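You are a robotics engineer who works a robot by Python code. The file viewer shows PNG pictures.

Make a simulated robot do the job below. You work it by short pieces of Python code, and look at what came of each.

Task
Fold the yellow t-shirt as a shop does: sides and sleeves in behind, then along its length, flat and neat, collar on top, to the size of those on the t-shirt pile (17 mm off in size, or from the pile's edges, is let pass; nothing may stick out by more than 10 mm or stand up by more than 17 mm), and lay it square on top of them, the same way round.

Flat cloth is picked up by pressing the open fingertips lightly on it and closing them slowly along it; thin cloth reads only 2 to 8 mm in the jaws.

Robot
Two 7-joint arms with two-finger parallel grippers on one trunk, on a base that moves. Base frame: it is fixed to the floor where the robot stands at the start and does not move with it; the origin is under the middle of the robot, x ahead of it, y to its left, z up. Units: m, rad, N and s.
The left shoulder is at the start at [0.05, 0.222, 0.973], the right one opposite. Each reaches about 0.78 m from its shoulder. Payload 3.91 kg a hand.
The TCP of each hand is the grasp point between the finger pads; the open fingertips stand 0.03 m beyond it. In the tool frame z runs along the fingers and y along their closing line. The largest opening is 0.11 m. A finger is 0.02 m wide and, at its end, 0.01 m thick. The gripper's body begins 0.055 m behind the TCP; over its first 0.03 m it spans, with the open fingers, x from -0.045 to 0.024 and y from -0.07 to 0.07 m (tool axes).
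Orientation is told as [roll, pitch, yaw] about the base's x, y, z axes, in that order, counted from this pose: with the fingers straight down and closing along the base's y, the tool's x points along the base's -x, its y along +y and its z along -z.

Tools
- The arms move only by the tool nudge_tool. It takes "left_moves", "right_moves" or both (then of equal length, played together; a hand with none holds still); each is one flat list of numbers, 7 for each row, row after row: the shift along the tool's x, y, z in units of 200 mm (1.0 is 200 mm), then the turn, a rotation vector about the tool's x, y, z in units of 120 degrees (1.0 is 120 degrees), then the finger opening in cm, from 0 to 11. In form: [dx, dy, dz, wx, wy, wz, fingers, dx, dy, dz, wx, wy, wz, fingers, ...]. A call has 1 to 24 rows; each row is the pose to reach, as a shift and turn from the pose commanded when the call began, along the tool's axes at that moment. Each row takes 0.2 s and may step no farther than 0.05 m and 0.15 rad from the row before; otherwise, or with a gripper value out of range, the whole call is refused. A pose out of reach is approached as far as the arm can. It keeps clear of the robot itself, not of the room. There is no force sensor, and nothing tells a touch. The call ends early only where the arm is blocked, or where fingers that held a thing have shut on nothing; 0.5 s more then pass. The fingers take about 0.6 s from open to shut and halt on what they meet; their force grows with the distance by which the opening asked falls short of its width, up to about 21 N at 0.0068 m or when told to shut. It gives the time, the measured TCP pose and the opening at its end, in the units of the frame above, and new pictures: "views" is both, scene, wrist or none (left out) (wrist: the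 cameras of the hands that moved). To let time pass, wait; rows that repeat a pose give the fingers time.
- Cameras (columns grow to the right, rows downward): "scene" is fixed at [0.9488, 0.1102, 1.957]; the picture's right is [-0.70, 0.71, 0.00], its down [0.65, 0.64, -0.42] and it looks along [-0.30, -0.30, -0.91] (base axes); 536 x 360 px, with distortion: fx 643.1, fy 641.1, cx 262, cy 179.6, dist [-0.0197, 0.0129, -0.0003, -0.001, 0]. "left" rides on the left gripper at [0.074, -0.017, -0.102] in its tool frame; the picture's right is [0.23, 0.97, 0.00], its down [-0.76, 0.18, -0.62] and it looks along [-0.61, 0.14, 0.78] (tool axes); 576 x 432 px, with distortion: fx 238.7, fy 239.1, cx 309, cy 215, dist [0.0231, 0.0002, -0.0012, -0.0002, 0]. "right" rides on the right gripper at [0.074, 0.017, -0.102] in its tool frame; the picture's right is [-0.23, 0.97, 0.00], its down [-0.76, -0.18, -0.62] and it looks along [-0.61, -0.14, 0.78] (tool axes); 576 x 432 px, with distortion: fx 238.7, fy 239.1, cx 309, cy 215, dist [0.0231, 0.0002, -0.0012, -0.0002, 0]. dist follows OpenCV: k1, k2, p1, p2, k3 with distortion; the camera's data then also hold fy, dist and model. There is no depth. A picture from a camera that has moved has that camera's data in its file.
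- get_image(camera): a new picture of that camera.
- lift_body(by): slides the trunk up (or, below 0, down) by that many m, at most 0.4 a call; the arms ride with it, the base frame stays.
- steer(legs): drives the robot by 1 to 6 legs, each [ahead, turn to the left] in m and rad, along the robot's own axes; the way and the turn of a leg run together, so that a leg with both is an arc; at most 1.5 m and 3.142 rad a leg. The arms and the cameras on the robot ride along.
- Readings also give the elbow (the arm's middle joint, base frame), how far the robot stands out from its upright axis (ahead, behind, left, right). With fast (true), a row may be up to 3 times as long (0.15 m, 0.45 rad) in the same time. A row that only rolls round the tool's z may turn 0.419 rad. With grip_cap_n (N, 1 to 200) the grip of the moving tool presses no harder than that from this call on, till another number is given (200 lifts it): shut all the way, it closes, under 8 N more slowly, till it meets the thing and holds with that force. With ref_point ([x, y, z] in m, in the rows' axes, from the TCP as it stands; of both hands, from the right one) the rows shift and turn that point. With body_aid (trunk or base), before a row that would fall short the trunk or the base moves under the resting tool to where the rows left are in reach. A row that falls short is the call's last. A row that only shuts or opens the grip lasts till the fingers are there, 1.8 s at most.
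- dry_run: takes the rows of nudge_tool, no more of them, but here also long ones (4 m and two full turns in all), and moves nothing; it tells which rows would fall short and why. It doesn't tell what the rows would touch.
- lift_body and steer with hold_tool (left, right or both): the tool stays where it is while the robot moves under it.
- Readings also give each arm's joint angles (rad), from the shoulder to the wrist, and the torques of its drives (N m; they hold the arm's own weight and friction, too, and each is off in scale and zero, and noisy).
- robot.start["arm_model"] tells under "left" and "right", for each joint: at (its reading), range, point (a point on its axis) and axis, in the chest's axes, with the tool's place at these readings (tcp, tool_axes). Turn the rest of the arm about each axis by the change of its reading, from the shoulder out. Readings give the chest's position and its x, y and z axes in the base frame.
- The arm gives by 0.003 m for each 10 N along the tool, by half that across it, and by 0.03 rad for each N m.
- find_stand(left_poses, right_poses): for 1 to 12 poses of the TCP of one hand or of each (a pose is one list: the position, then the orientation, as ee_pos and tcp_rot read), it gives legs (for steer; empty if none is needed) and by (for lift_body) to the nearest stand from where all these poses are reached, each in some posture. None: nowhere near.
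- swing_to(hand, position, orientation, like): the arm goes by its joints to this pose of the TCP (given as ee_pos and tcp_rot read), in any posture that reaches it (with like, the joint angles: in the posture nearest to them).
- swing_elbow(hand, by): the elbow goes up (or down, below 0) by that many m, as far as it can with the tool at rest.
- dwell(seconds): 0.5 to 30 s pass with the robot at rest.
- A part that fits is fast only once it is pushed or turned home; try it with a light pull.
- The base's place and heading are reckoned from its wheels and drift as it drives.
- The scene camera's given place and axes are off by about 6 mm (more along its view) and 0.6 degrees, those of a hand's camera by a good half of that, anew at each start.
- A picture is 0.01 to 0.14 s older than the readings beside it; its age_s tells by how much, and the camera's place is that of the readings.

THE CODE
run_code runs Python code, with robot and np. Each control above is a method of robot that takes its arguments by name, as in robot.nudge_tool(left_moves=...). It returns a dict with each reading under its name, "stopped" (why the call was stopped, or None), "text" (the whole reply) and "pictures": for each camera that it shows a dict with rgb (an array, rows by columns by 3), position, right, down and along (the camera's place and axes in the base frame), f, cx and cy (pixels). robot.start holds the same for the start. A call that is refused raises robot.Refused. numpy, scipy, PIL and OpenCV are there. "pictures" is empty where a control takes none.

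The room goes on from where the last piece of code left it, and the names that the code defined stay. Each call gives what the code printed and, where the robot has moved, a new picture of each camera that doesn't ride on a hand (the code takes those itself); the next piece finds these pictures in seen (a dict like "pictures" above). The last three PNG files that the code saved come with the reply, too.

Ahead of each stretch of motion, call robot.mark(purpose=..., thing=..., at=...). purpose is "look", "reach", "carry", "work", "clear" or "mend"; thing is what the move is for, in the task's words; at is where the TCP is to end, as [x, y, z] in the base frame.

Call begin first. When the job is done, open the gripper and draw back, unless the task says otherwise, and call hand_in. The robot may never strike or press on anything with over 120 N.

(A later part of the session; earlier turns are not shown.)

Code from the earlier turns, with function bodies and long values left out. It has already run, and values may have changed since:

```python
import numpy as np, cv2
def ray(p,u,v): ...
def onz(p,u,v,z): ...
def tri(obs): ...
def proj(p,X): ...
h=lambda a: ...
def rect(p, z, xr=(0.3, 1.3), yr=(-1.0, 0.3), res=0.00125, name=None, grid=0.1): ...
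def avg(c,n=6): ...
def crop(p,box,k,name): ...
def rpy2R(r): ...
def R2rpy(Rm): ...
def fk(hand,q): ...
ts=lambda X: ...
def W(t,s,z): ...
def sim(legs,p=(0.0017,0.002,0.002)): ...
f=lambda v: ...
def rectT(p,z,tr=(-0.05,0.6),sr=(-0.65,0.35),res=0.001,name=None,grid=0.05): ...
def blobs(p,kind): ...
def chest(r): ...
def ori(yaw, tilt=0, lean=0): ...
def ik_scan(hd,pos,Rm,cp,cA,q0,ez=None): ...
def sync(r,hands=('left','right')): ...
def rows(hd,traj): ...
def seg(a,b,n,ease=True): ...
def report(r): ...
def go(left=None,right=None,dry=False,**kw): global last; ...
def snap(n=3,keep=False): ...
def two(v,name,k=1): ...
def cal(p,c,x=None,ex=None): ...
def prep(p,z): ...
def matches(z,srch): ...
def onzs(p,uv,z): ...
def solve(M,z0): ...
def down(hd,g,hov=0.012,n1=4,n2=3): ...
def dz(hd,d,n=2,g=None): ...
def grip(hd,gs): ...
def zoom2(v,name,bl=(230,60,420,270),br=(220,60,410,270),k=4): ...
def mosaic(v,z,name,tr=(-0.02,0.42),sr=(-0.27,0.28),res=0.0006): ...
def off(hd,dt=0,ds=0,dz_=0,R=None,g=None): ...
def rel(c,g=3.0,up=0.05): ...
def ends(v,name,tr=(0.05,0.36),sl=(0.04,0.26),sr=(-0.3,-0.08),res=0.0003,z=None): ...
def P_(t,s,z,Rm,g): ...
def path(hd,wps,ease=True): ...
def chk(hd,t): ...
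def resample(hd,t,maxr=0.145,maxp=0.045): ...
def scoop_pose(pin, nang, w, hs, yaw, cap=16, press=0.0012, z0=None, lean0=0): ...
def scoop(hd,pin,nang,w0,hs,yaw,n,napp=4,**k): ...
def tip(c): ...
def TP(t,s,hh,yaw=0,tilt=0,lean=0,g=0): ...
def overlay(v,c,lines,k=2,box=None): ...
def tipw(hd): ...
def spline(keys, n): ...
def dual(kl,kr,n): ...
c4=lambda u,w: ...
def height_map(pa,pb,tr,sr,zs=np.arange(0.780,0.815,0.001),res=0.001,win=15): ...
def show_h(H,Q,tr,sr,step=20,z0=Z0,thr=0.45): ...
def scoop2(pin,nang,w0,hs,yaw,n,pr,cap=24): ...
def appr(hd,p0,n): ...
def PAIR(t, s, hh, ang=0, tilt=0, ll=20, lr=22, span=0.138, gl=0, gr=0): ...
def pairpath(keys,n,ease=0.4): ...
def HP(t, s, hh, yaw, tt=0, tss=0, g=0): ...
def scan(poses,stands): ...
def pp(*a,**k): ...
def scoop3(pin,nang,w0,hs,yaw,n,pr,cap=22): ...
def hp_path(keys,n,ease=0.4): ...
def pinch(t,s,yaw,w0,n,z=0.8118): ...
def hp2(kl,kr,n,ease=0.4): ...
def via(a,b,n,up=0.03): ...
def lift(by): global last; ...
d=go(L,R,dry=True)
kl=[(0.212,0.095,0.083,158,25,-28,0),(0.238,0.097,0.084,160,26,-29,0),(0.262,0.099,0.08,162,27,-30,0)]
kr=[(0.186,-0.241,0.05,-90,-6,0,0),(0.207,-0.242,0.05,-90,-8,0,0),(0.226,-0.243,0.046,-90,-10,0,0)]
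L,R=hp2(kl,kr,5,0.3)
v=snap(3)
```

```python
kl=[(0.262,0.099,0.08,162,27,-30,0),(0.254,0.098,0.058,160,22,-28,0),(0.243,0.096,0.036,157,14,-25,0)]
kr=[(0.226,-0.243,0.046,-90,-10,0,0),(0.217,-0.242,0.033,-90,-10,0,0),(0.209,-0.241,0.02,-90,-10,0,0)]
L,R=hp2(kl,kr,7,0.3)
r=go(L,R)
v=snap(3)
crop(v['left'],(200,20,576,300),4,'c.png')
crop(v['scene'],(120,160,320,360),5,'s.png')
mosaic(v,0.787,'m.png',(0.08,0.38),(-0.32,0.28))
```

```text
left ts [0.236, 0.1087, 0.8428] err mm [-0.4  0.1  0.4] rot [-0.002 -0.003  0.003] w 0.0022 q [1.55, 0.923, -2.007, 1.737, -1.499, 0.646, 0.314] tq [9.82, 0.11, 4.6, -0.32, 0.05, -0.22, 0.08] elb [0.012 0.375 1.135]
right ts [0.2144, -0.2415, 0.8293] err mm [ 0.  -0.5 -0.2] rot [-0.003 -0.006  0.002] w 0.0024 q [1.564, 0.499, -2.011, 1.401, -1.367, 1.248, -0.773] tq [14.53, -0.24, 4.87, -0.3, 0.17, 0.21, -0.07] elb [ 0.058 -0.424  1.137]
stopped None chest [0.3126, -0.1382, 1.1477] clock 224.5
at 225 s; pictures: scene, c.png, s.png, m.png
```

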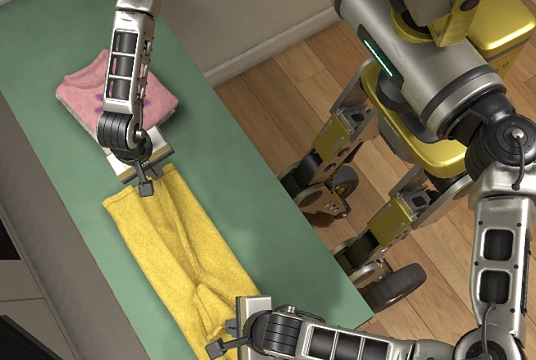

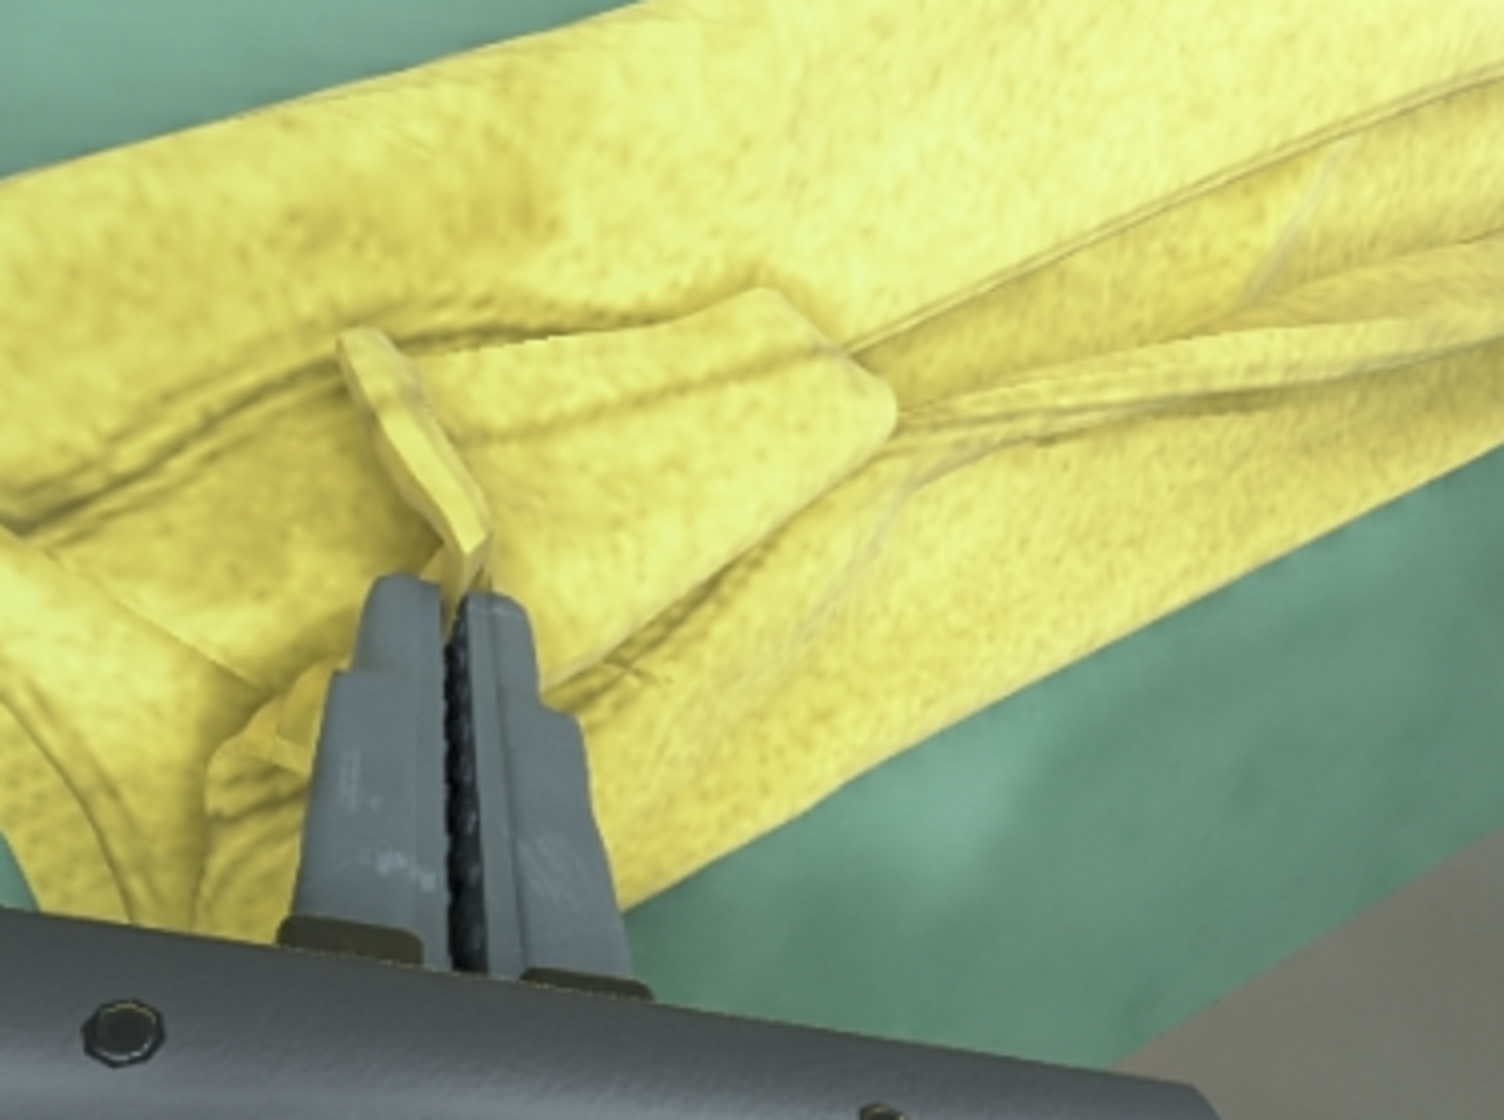

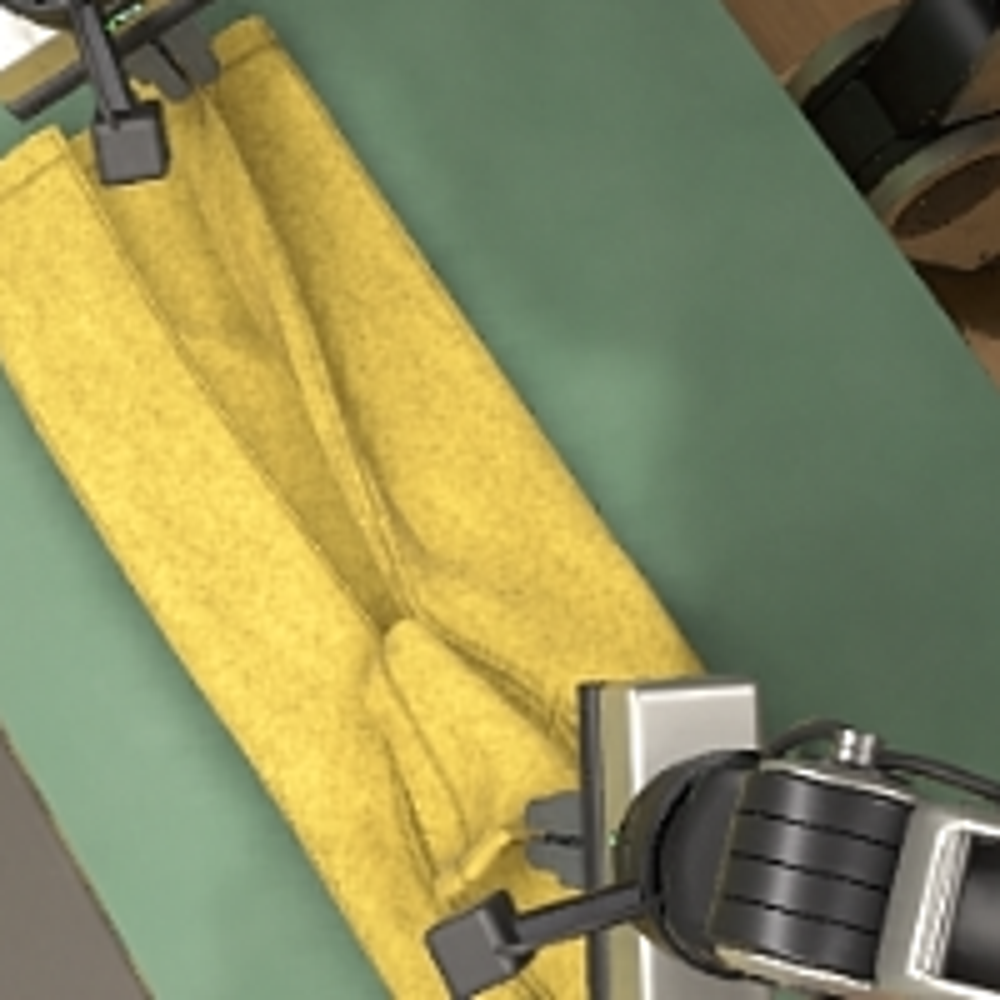

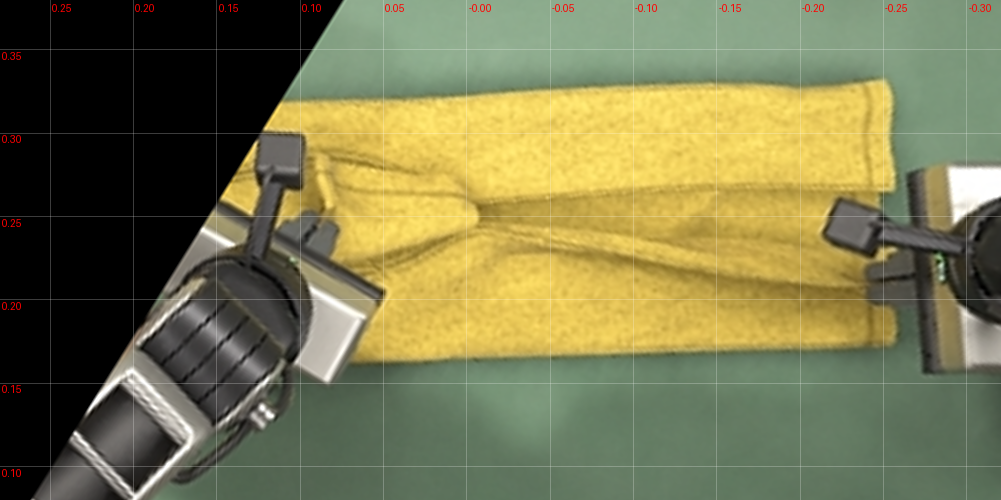

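```python
robot.mark(purpose='mend',thing='near side fold of the yellow t-shirt',at=list(map(float,HP(0.13,0.09,0.102,145,10,-28)[0])))
kl=[(0.243,0.096,0.036,157,14,-25,0),(0.238,0.097,0.082,157,18,-27,0),(0.2,0.095,0.114,155,18,-28,0),(0.16,0.093,0.116,150,14,-28,0),(0.125,0.091,0.1,145,8,-28,0)]
kr=[(0.209,-0.241,0.02,-90,-10,0,0),(0.207,-0.242,0.046,-90,-8,0,0),(0.187,-0.243,0.062,-90,-4,0,0),(0.163,-0.244,0.062,-90,0,0,0),(0.138,-0.245,0.048,-90,4,0,0)]
L,R=hp2(kl,kr,11,0.3)
d=go(L,R,dry=True)
if 'every row' in d['text'] and chk('left',L)[1]<0.15:
    r=go(L,R)
    v=snap(3)
    two(v,'w.png',1.4)
    mosaic(v,0.787,'m.png',(0.05,0.38),(-0.32,0.28))
```

```text
every row is in reach
left ts [0.121, 0.1054, 0.9065] err mm [-0.2  0.4  0.3] rot [-0.003 -0.005  0.002] w 0.0022 q [1.66, 1.218, -1.967, 2.21, -1.564, 0.813, 0.314] tq [6.18, -0.83, 4.24, -0.1, 0.04, -0.18, 0.07] elb [-0.059  0.424  1.152]
right ts [0.1364, -0.2457, 0.8579] err mm [ 0.3 -0.8 -0. ] rot [-0.003  0.     0.004] w 0.0024 q [1.716, 0.735, -2.107, 2.011, -1.738, 1.108, -0.312] tq [11.09, -0.93, 4.94, 0.22, 0.03, -0.02, -0.09] elb [ 0.017 -0.483  1.172]
stopped None chest [0.3126, -0.1383, 1.1492] clock 227.7
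at 228 s; pictures: scene, w.png, m.png
```

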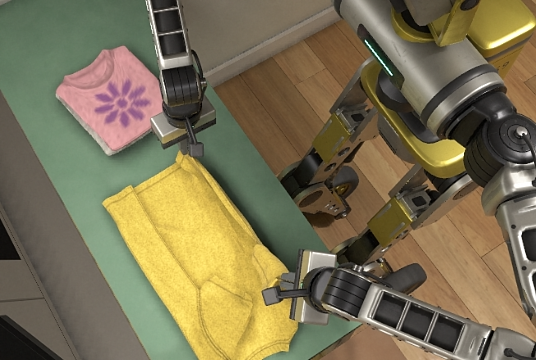

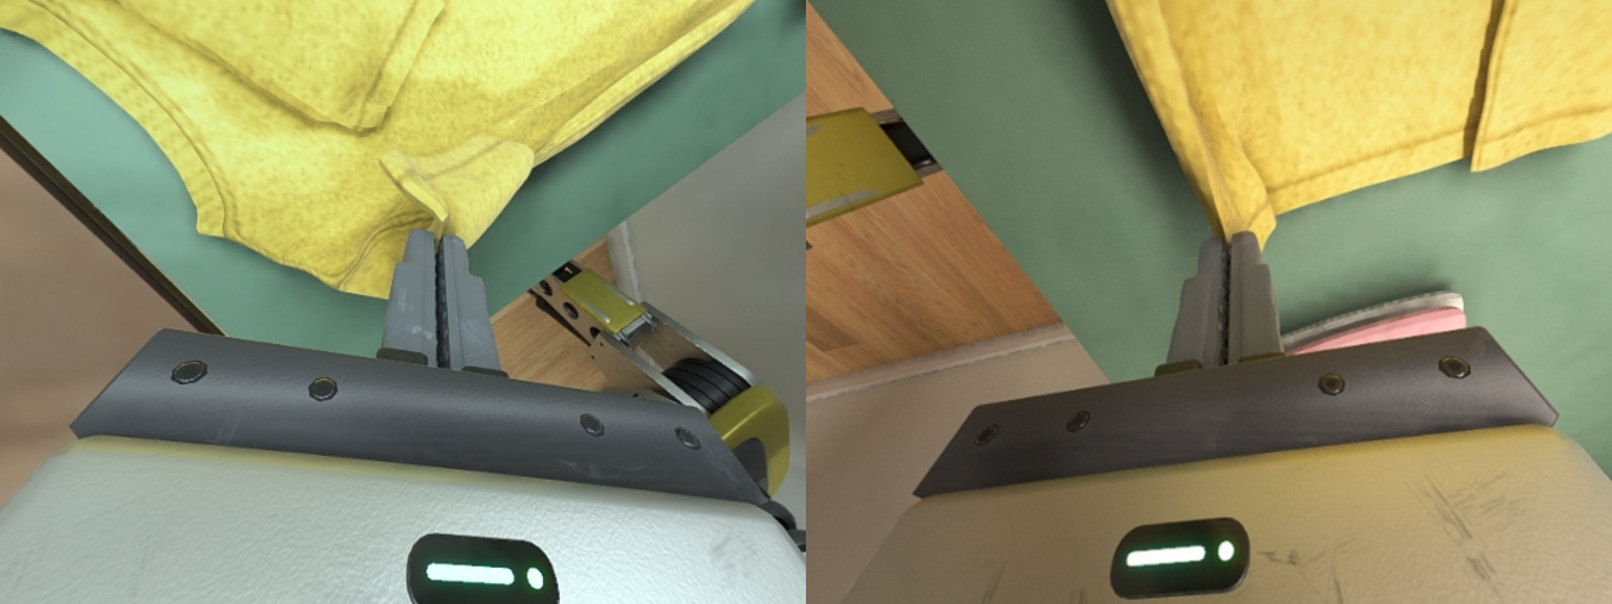

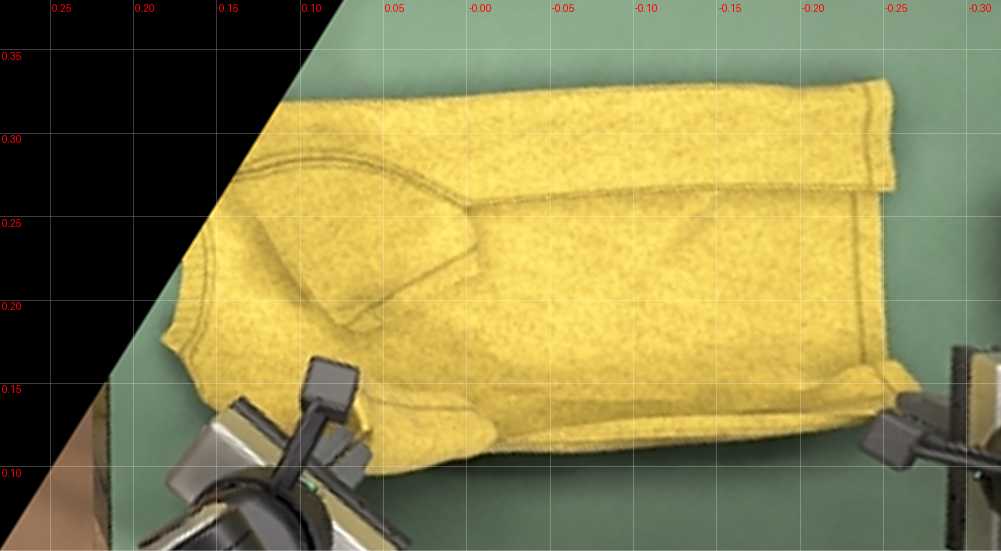

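```python
robot.mark(purpose='work',thing='near side and sleeve of the yellow t-shirt',at=list(map(float,HP(0.254,0.095,0.02,155,5,-15)[0])))
kl=[(0.125,0.091,0.1,145,8,-28,0),(0.16,0.093,0.108,151,15,-28,0),(0.195,0.095,0.099,156,21,-29,0),(0.225,0.097,0.079,160,26,-30,0)]
kr=[(0.138,-0.245,0.048,-90,4,0,0),(0.16,-0.244,0.056,-90,-1,0,0),(0.181,-0.242,0.054,-90,-6,0,0),(0.199,-0.241,0.044,-90,-10,0,0)]
L,R=hp2(kl,kr,8,0.3)
r=go(L,R)
v=snap(3)
two(v,'w.png',1.4)
mosaic(v,0.787,'m.png',(0.05,0.38),(-0.32,0.28))
def edges(v,z=0.787,ss=np.arange(0.17,-0.26,-0.03),tr=(0.05,0.385)):
    p=cal(v['scene'],'scene');res=0.0005
    for s in ss:
        tt=np.arange(tr[0],tr[1],res);X=np.array([W(t,s,z) for t in tt]);uv=proj(p,X).astype(np.float32)
        c=cv2.remap(p['rgb'],uv[None,:,0],uv[None,:,1],cv2.INTER_LINEAR)[0].astype(float)
        y=(c[:,0]-c[:,2])/(c.sum(1)+1)>0.17;y&=c[:,0]>c[:,1]
        i=np.where(y)[0]
        if len(i):print(f's {s:.2f}: {tt[i[0]]:.4f} {tt[i[-1]]:.4f} w {tt[i[-1]]-tt[i[0]]:.4f}')
edges(v)
```

```text
left ts [0.2133, 0.1129, 0.8826] err mm [-0.1  0.9  0.2] rot [ 0.001 -0.001 -0.001] w 0.0022 q [1.597, 1.114, -2.012, 1.981, -1.754, 0.506, 0.475] tq [7.7, -1.06, 4.73, -0.02, -0.21, -0.31, 0.11] elb [-0.033  0.41   1.142]
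right ts [0.2049, -0.2412, 0.854] err mm [ 0.6 -0.3  0.5] rot [-0.004 -0.008  0.002] w 0.0024 q [1.637, 0.532, -2.025, 1.489, -1.339, 1.267, -0.733] tq [13.68, -0.76, 5.16, -0.42, 0.18, 0.18, -0.08] elb [ 0.054 -0.434  1.155]
stopped None chest [0.3125, -0.1382, 1.1466] clock 230.4
s 0.17: 0.2225 0.2280 w 0.0055
s 0.14: 0.2200 0.2760 w 0.0560
s 0.11: 0.2385 0.3195 w 0.0810
s 0.08: 0.1780 0.3195 w 0.1415
s 0.05: 0.1450 0.3200 w 0.1750
s 0.02: 0.1465 0.3215 w 0.1750
s -0.01: 0.1475 0.3230 w 0.1755
s -0.04: 0.1495 0.3255 w 0.1760
s -0.07: 0.1510 0.3270 w 0.1760
s -0.10: 0.1525 0.3280 w 0.1755
s -0.13: 0.1535 0.3290 w 0.1755
s -0.16: 0.1550 0.3295 w 0.1745
s -0.19: 0.1565 0.3280 w 0.1715
s -0.22: 0.1570 0.3285 w 0.1715
s -0.25: 0.1580 0.3300 w 0.1720
at 231 s; pictures: scene, w.png, m.png
```

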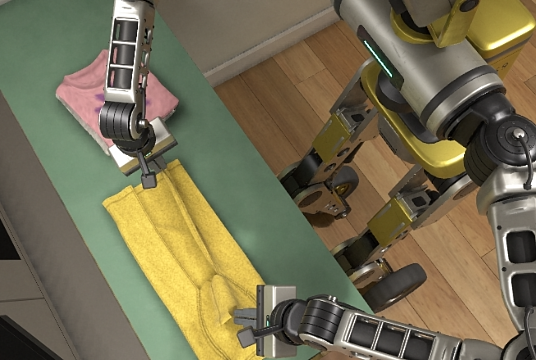

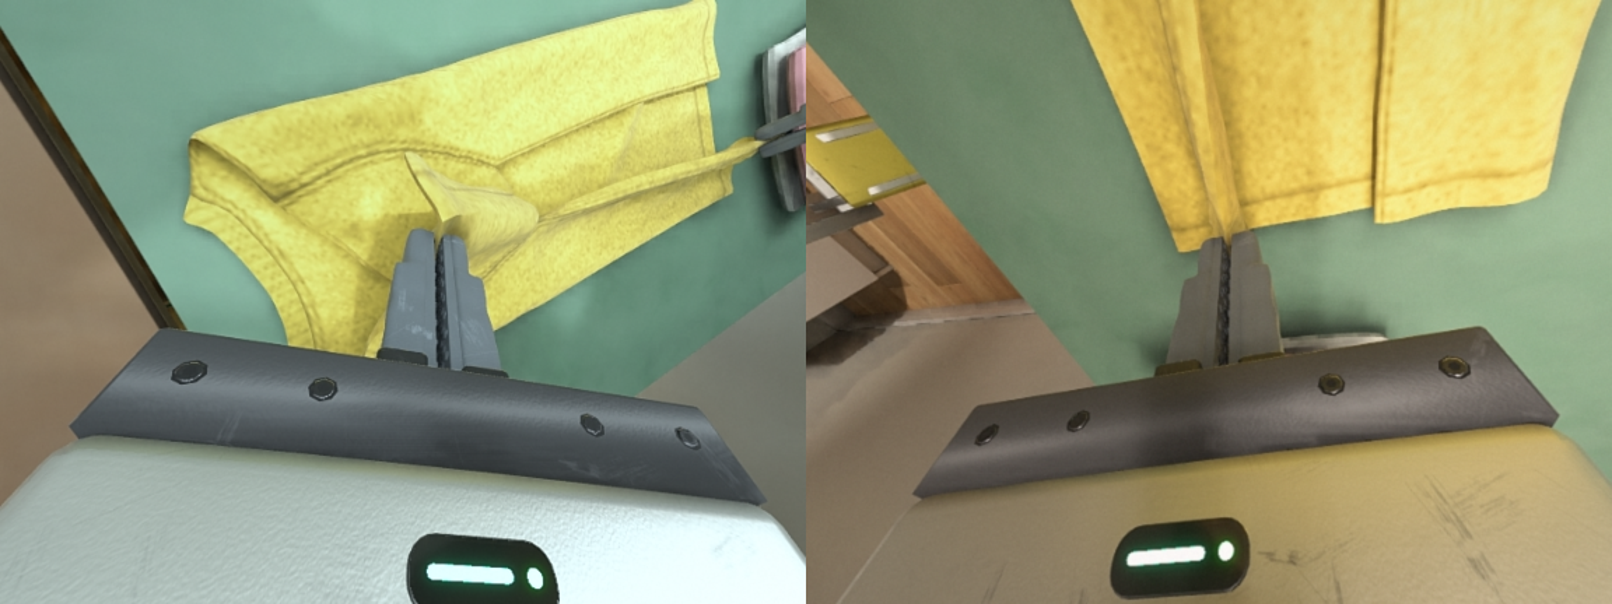

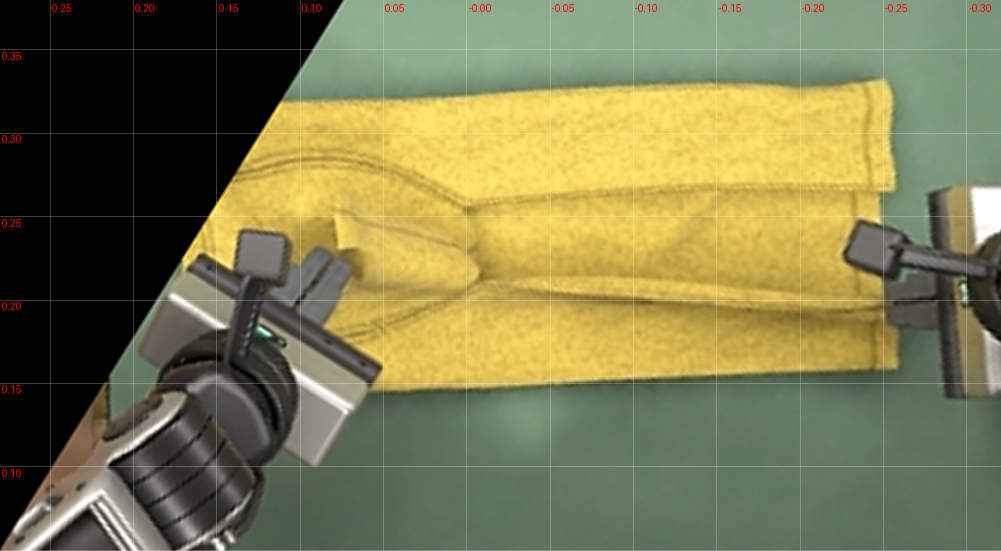

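```python
kl=[(0.225,0.097,0.079,160,26,-30,0),(0.22,0.097,0.058,159,22,-28,0),(0.215,0.096,0.036,157,14,-25,0)]
kr=[(0.199,-0.241,0.044,-90,-10,0,0),(0.205,-0.24,0.031,-90,-10,0,0),(0.21,-0.239,0.018,-90,-10,0,0)]
L,R=hp2(kl,kr,7,0.3)
r=go(L,R)
v=snap(3)
crop(v['left'],(200,20,576,300),4,'c.png')
mosaic(v,0.787,'m.png',(0.08,0.38),(-0.32,0.28))
edges(v)
```

```text
left ts [0.2082, 0.1093, 0.8427] err mm [-0.1  0.7  0.3] rot [-0.    -0.004  0.001] w 0.0022 q [1.555, 0.986, -2.021, 1.859, -1.607, 0.641, 0.414] tq [9.01, -0.28, 4.62, -0.34, 0.03, -0.16, 0.04] elb [-0.002  0.388  1.135]
right ts [0.2154, -0.2395, 0.8275] err mm [ 0.  -0.6 -0. ] rot [-0.004 -0.008  0.002] w 0.0024 q [1.573, 0.487, -2.028, 1.395, -1.353, 1.236, -0.773] tq [13.99, -0.6, 4.76, -0.06, 0.13, 0.07, -0.06] elb [ 0.059 -0.422  1.138]
stopped None chest [0.3126, -0.1382, 1.1466] clock 232.6
s 0.17: 0.2230 0.2280 w 0.0050
s 0.14: 0.1970 0.2760 w 0.0790
s 0.11: 0.2185 0.3195 w 0.1010
s 0.08: 0.1910 0.3195 w 0.1285
s 0.05: 0.1450 0.3200 w 0.1750
s 0.02: 0.1460 0.3215 w 0.1755
s -0.01: 0.1465 0.3230 w 0.1765
s -0.04: 0.1485 0.3255 w 0.1770
s -0.07: 0.1505 0.3270 w 0.1765
s -0.10: 0.1520 0.3280 w 0.1760
s -0.13: 0.1530 0.3290 w 0.1760
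s -0.16: 0.1550 0.3295 w 0.1745
s -0.19: 0.1565 0.3280 w 0.1715
s -0.22: 0.1575 0.3285 w 0.1710
s -0.25: 0.1590 0.3300 w 0.1710
at 233 s; pictures: scene, c.png, m.png
```

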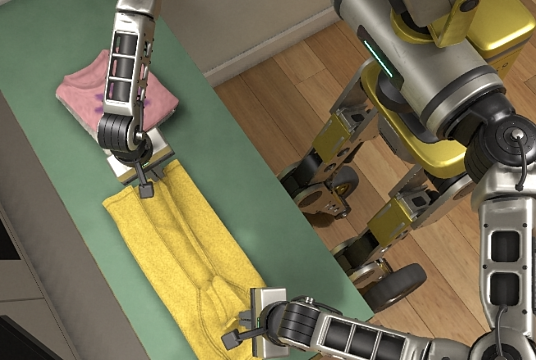

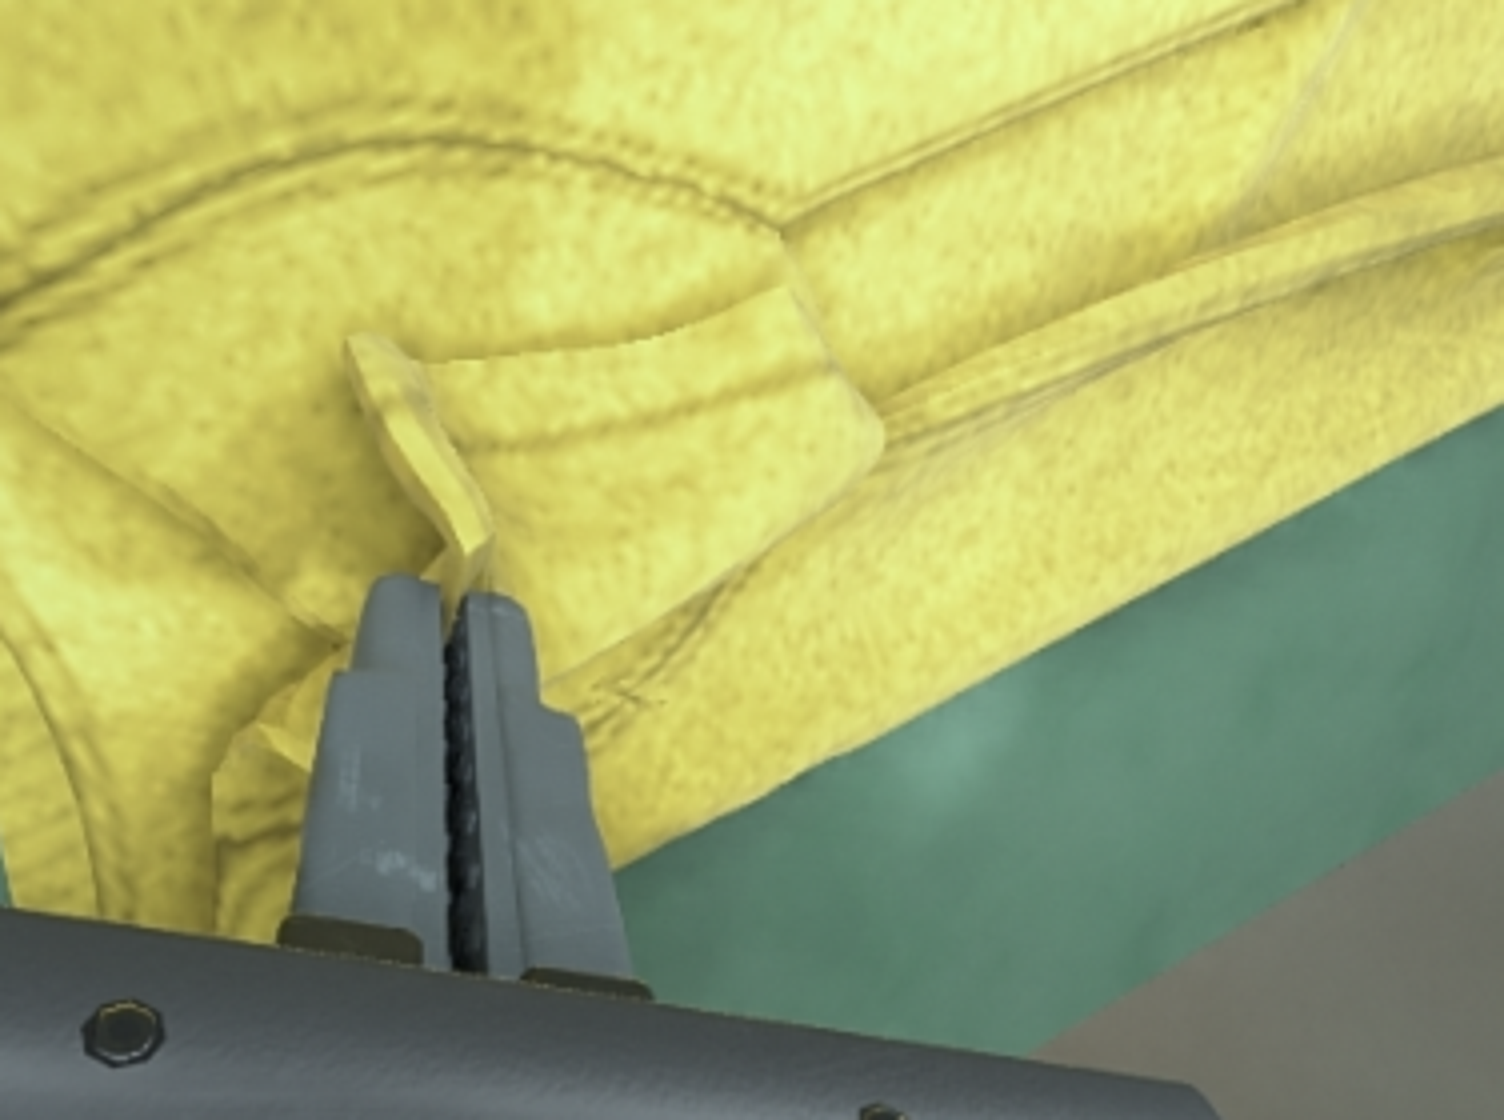

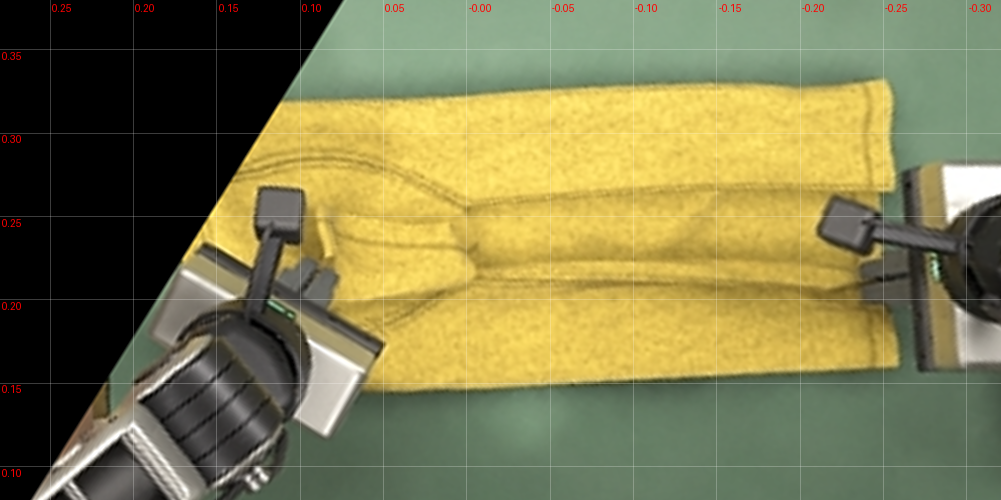

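```python
kl=[(0.215,0.096,0.036,157,14,-25,0),(0.236,0.095,0.03,155,7,-18,0),(0.254,0.093,0.021,152,0,-10,0)]
kr=[(0.21,-0.239,0.018,-90,-10,0,0),(0.213,-0.239,0.015,-90,-6,0,0),(0.215,-0.239,0.012,-90,-3,0,0)]
L,R=hp2(kl,kr,6,0.3)
r=go(L,R)
v=snap(3)
two(v,'w.png',1.4)
rectT(cal(v['left'],'left'),0.79,(0.1,0.36),(-0.08,0.22),0.0003,'e.png',0.02)
edges(v)
```

```text
left ts [0.2541, 0.0983, 0.8307] err mm [0.1 0.  0.2] rot [-0.002 -0.001 -0.001] w 0.0022 q [1.581, 0.646, -2.026, 1.461, -1.37, 0.997, 0.281] tq [11.42, 0.44, 4.37, -1.04, -0.08, -0.02, 0.12] elb [0.065 0.311 1.141]
right ts [0.2172, -0.2396, 0.8222] err mm [ 0.5 -0.8  0.2] rot [-0.001 -0.003  0.001] w 0.0024 q [1.588, 0.525, -2.054, 1.497, -1.475, 1.127, -0.672] tq [14.0, -0.83, 5.13, -0.06, 0.13, 0.11, -0.02] elb [ 0.055 -0.431  1.142]
stopped None chest [0.3125, -0.1383, 1.1469] clock 234.3
s 0.17: 0.2015 0.2280 w 0.0265
s 0.14: 0.2325 0.2445 w 0.0120
s 0.11: 0.1440 0.3200 w 0.1760
s 0.08: 0.1450 0.3195 w 0.1745
s 0.05: 0.1465 0.3200 w 0.1735
s 0.02: 0.1470 0.3215 w 0.1745
s -0.01: 0.1480 0.3230 w 0.1750
s -0.04: 0.1495 0.3250 w 0.1755
s -0.07: 0.1510 0.3265 w 0.1755
s -0.10: 0.1520 0.3280 w 0.1760
s -0.13: 0.1535 0.3290 w 0.1755
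s -0.16: 0.1550 0.3295 w 0.1745
s -0.19: 0.1565 0.3280 w 0.1715
s -0.22: 0.1575 0.3285 w 0.1710
s -0.25: 0.1590 0.3300 w 0.1710
at 234 s; pictures: scene, w.png, e.png
```

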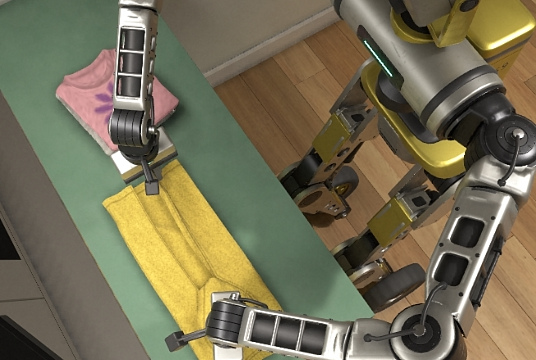

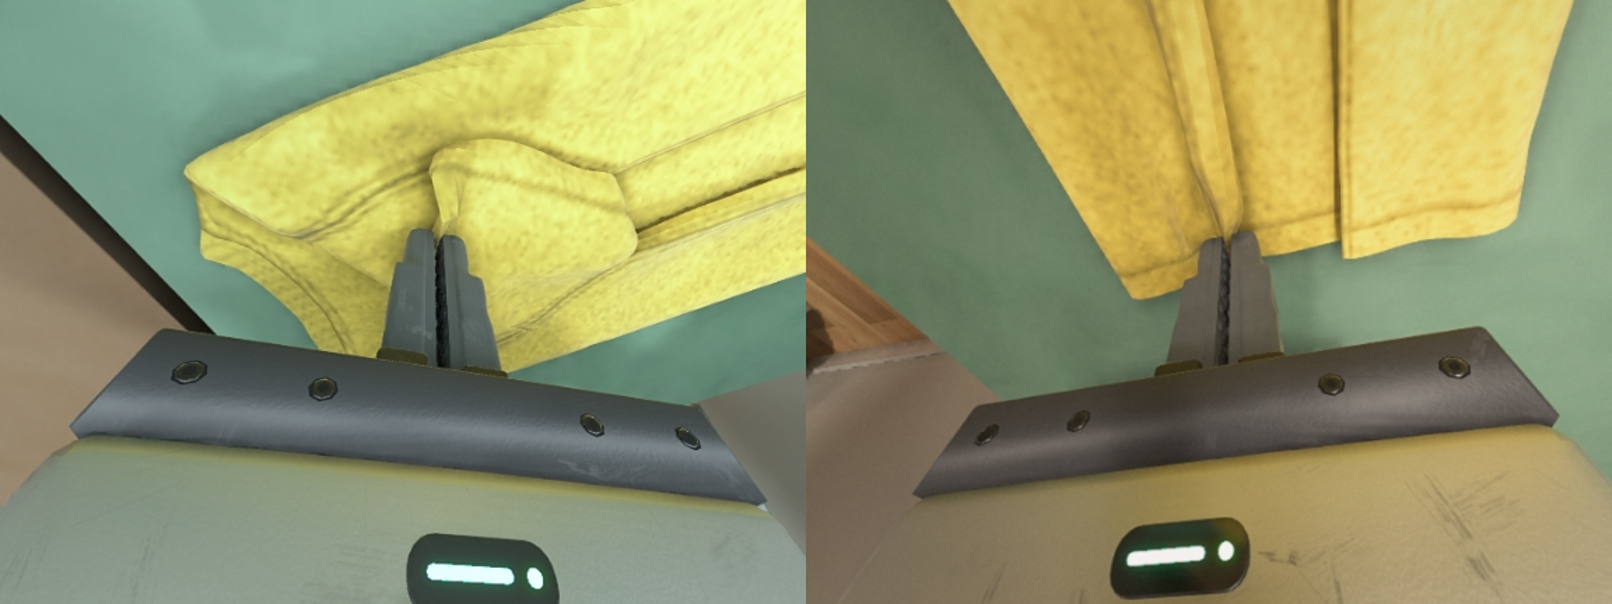

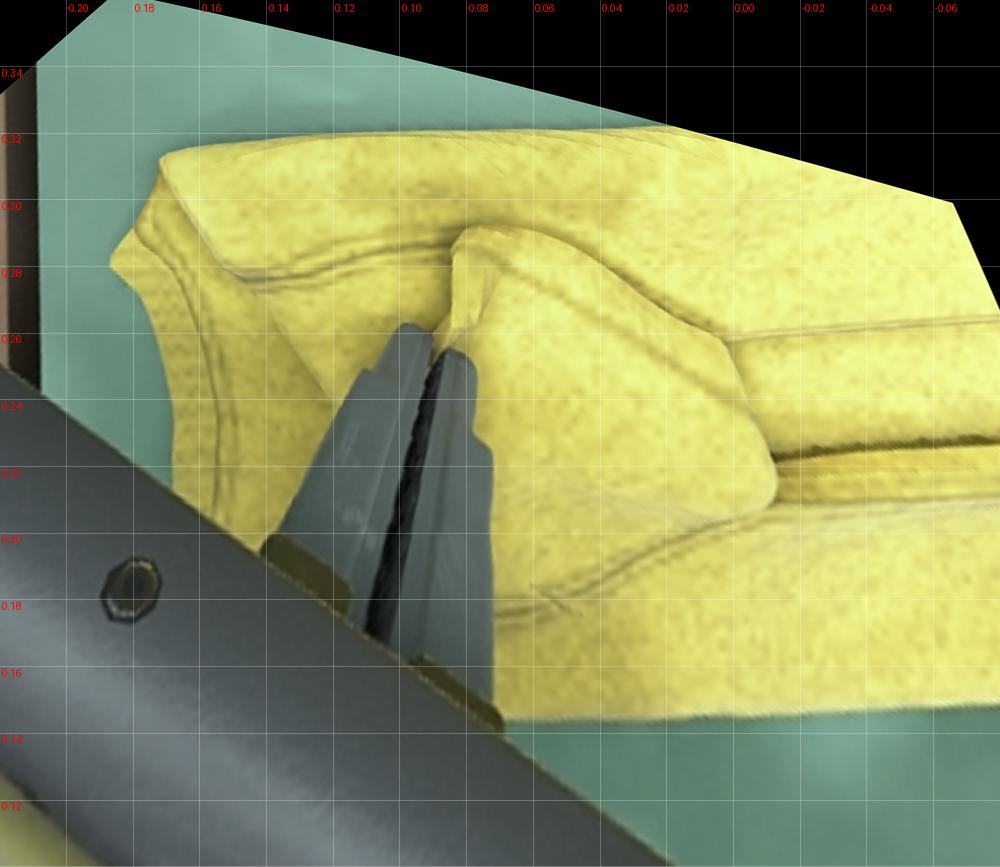

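```python
robot.mark(purpose='clear',thing='near side of the yellow t-shirt',at=list(map(float,HP(0.275,0.12,0.09,140,0,0)[0])))
L=path('left',[(HP(0.2597,0.1036,0.019,152,0,-3,2.6),4),(HP(0.2715,0.1256,0.02,152,0,0,2.6),3),(HP(0.275,0.122,0.09,140,0,0,3.0),4)],ease=False)
R=path('right',[(HP(0.227,-0.239,0.011,-90,0,0,2.6),4),(HP(0.25,-0.239,0.0135,-90,0,0,2.6),3),(HP(0.235,-0.235,0.085,-90,0,0,3.0),4)],ease=False)
print(chk('left',L),chk('right',R))
r=go(L,R)
v=snap(4);VS=v
two(v,'w.png',1.4)
ends(v,'e.png',tr=(0.1,0.36),sl=(-0.08,0.22),sr=(-0.3,-0.1),res=0.0004,z=0.79)
mosaic(v,0.787,'m.png',(0.08,0.38),(-0.32,0.28))
edges(v)
```

```text
[0.018 0.052] [0.018 0.013]
left ts [0.275, 0.1227, 0.901] err mm [0.2 0.7 1. ] rot [-0.001 -0.003 -0.002] w 0.0291 q [1.731, 0.614, -2.018, 1.428, -1.384, 1.239, 0.091] tq [11.93, -1.19, 4.15, -2.03, 0.02, 0.11, 0.04] elb [0.068 0.304 1.18 ]
right ts [0.2349, -0.2356, 0.8958] err mm [-0.3 -0.6  0.8] rot [-0.    -0.002  0.002] w 0.0294 q [1.726, 0.545, -2.007, 1.538, -1.417, 1.223, -0.674] tq [13.74, -0.51, 5.35, -0.96, 0.12, 0.06, -0.07] elb [ 0.051 -0.436  1.181]
stopped None chest [0.3125, -0.1383, 1.1481] clock 236.8
s 0.17: 0.1945 0.2280 w 0.0335
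s 0.14: 0.2280 0.2760 w 0.0480
s 0.08: 0.1450 0.3195 w 0.1745
s 0.05: 0.1465 0.1895 w 0.0430
s 0.02: 0.1475 0.3215 w 0.1740
s -0.01: 0.1485 0.3230 w 0.1745
s -0.04: 0.1505 0.3255 w 0.1750
s -0.07: 0.1520 0.3270 w 0.1750
s -0.10: 0.1530 0.3280 w 0.1750
s -0.13: 0.1545 0.3290 w 0.1745
s -0.16: 0.1560 0.3300 w 0.1740
s -0.19: 0.1570 0.3285 w 0.1715
s -0.22: 0.1580 0.3290 w 0.1710
s -0.25: 0.1590 0.3305 w 0.1715
at 237 s; pictures: scene, w.png, e.png, m.png
```

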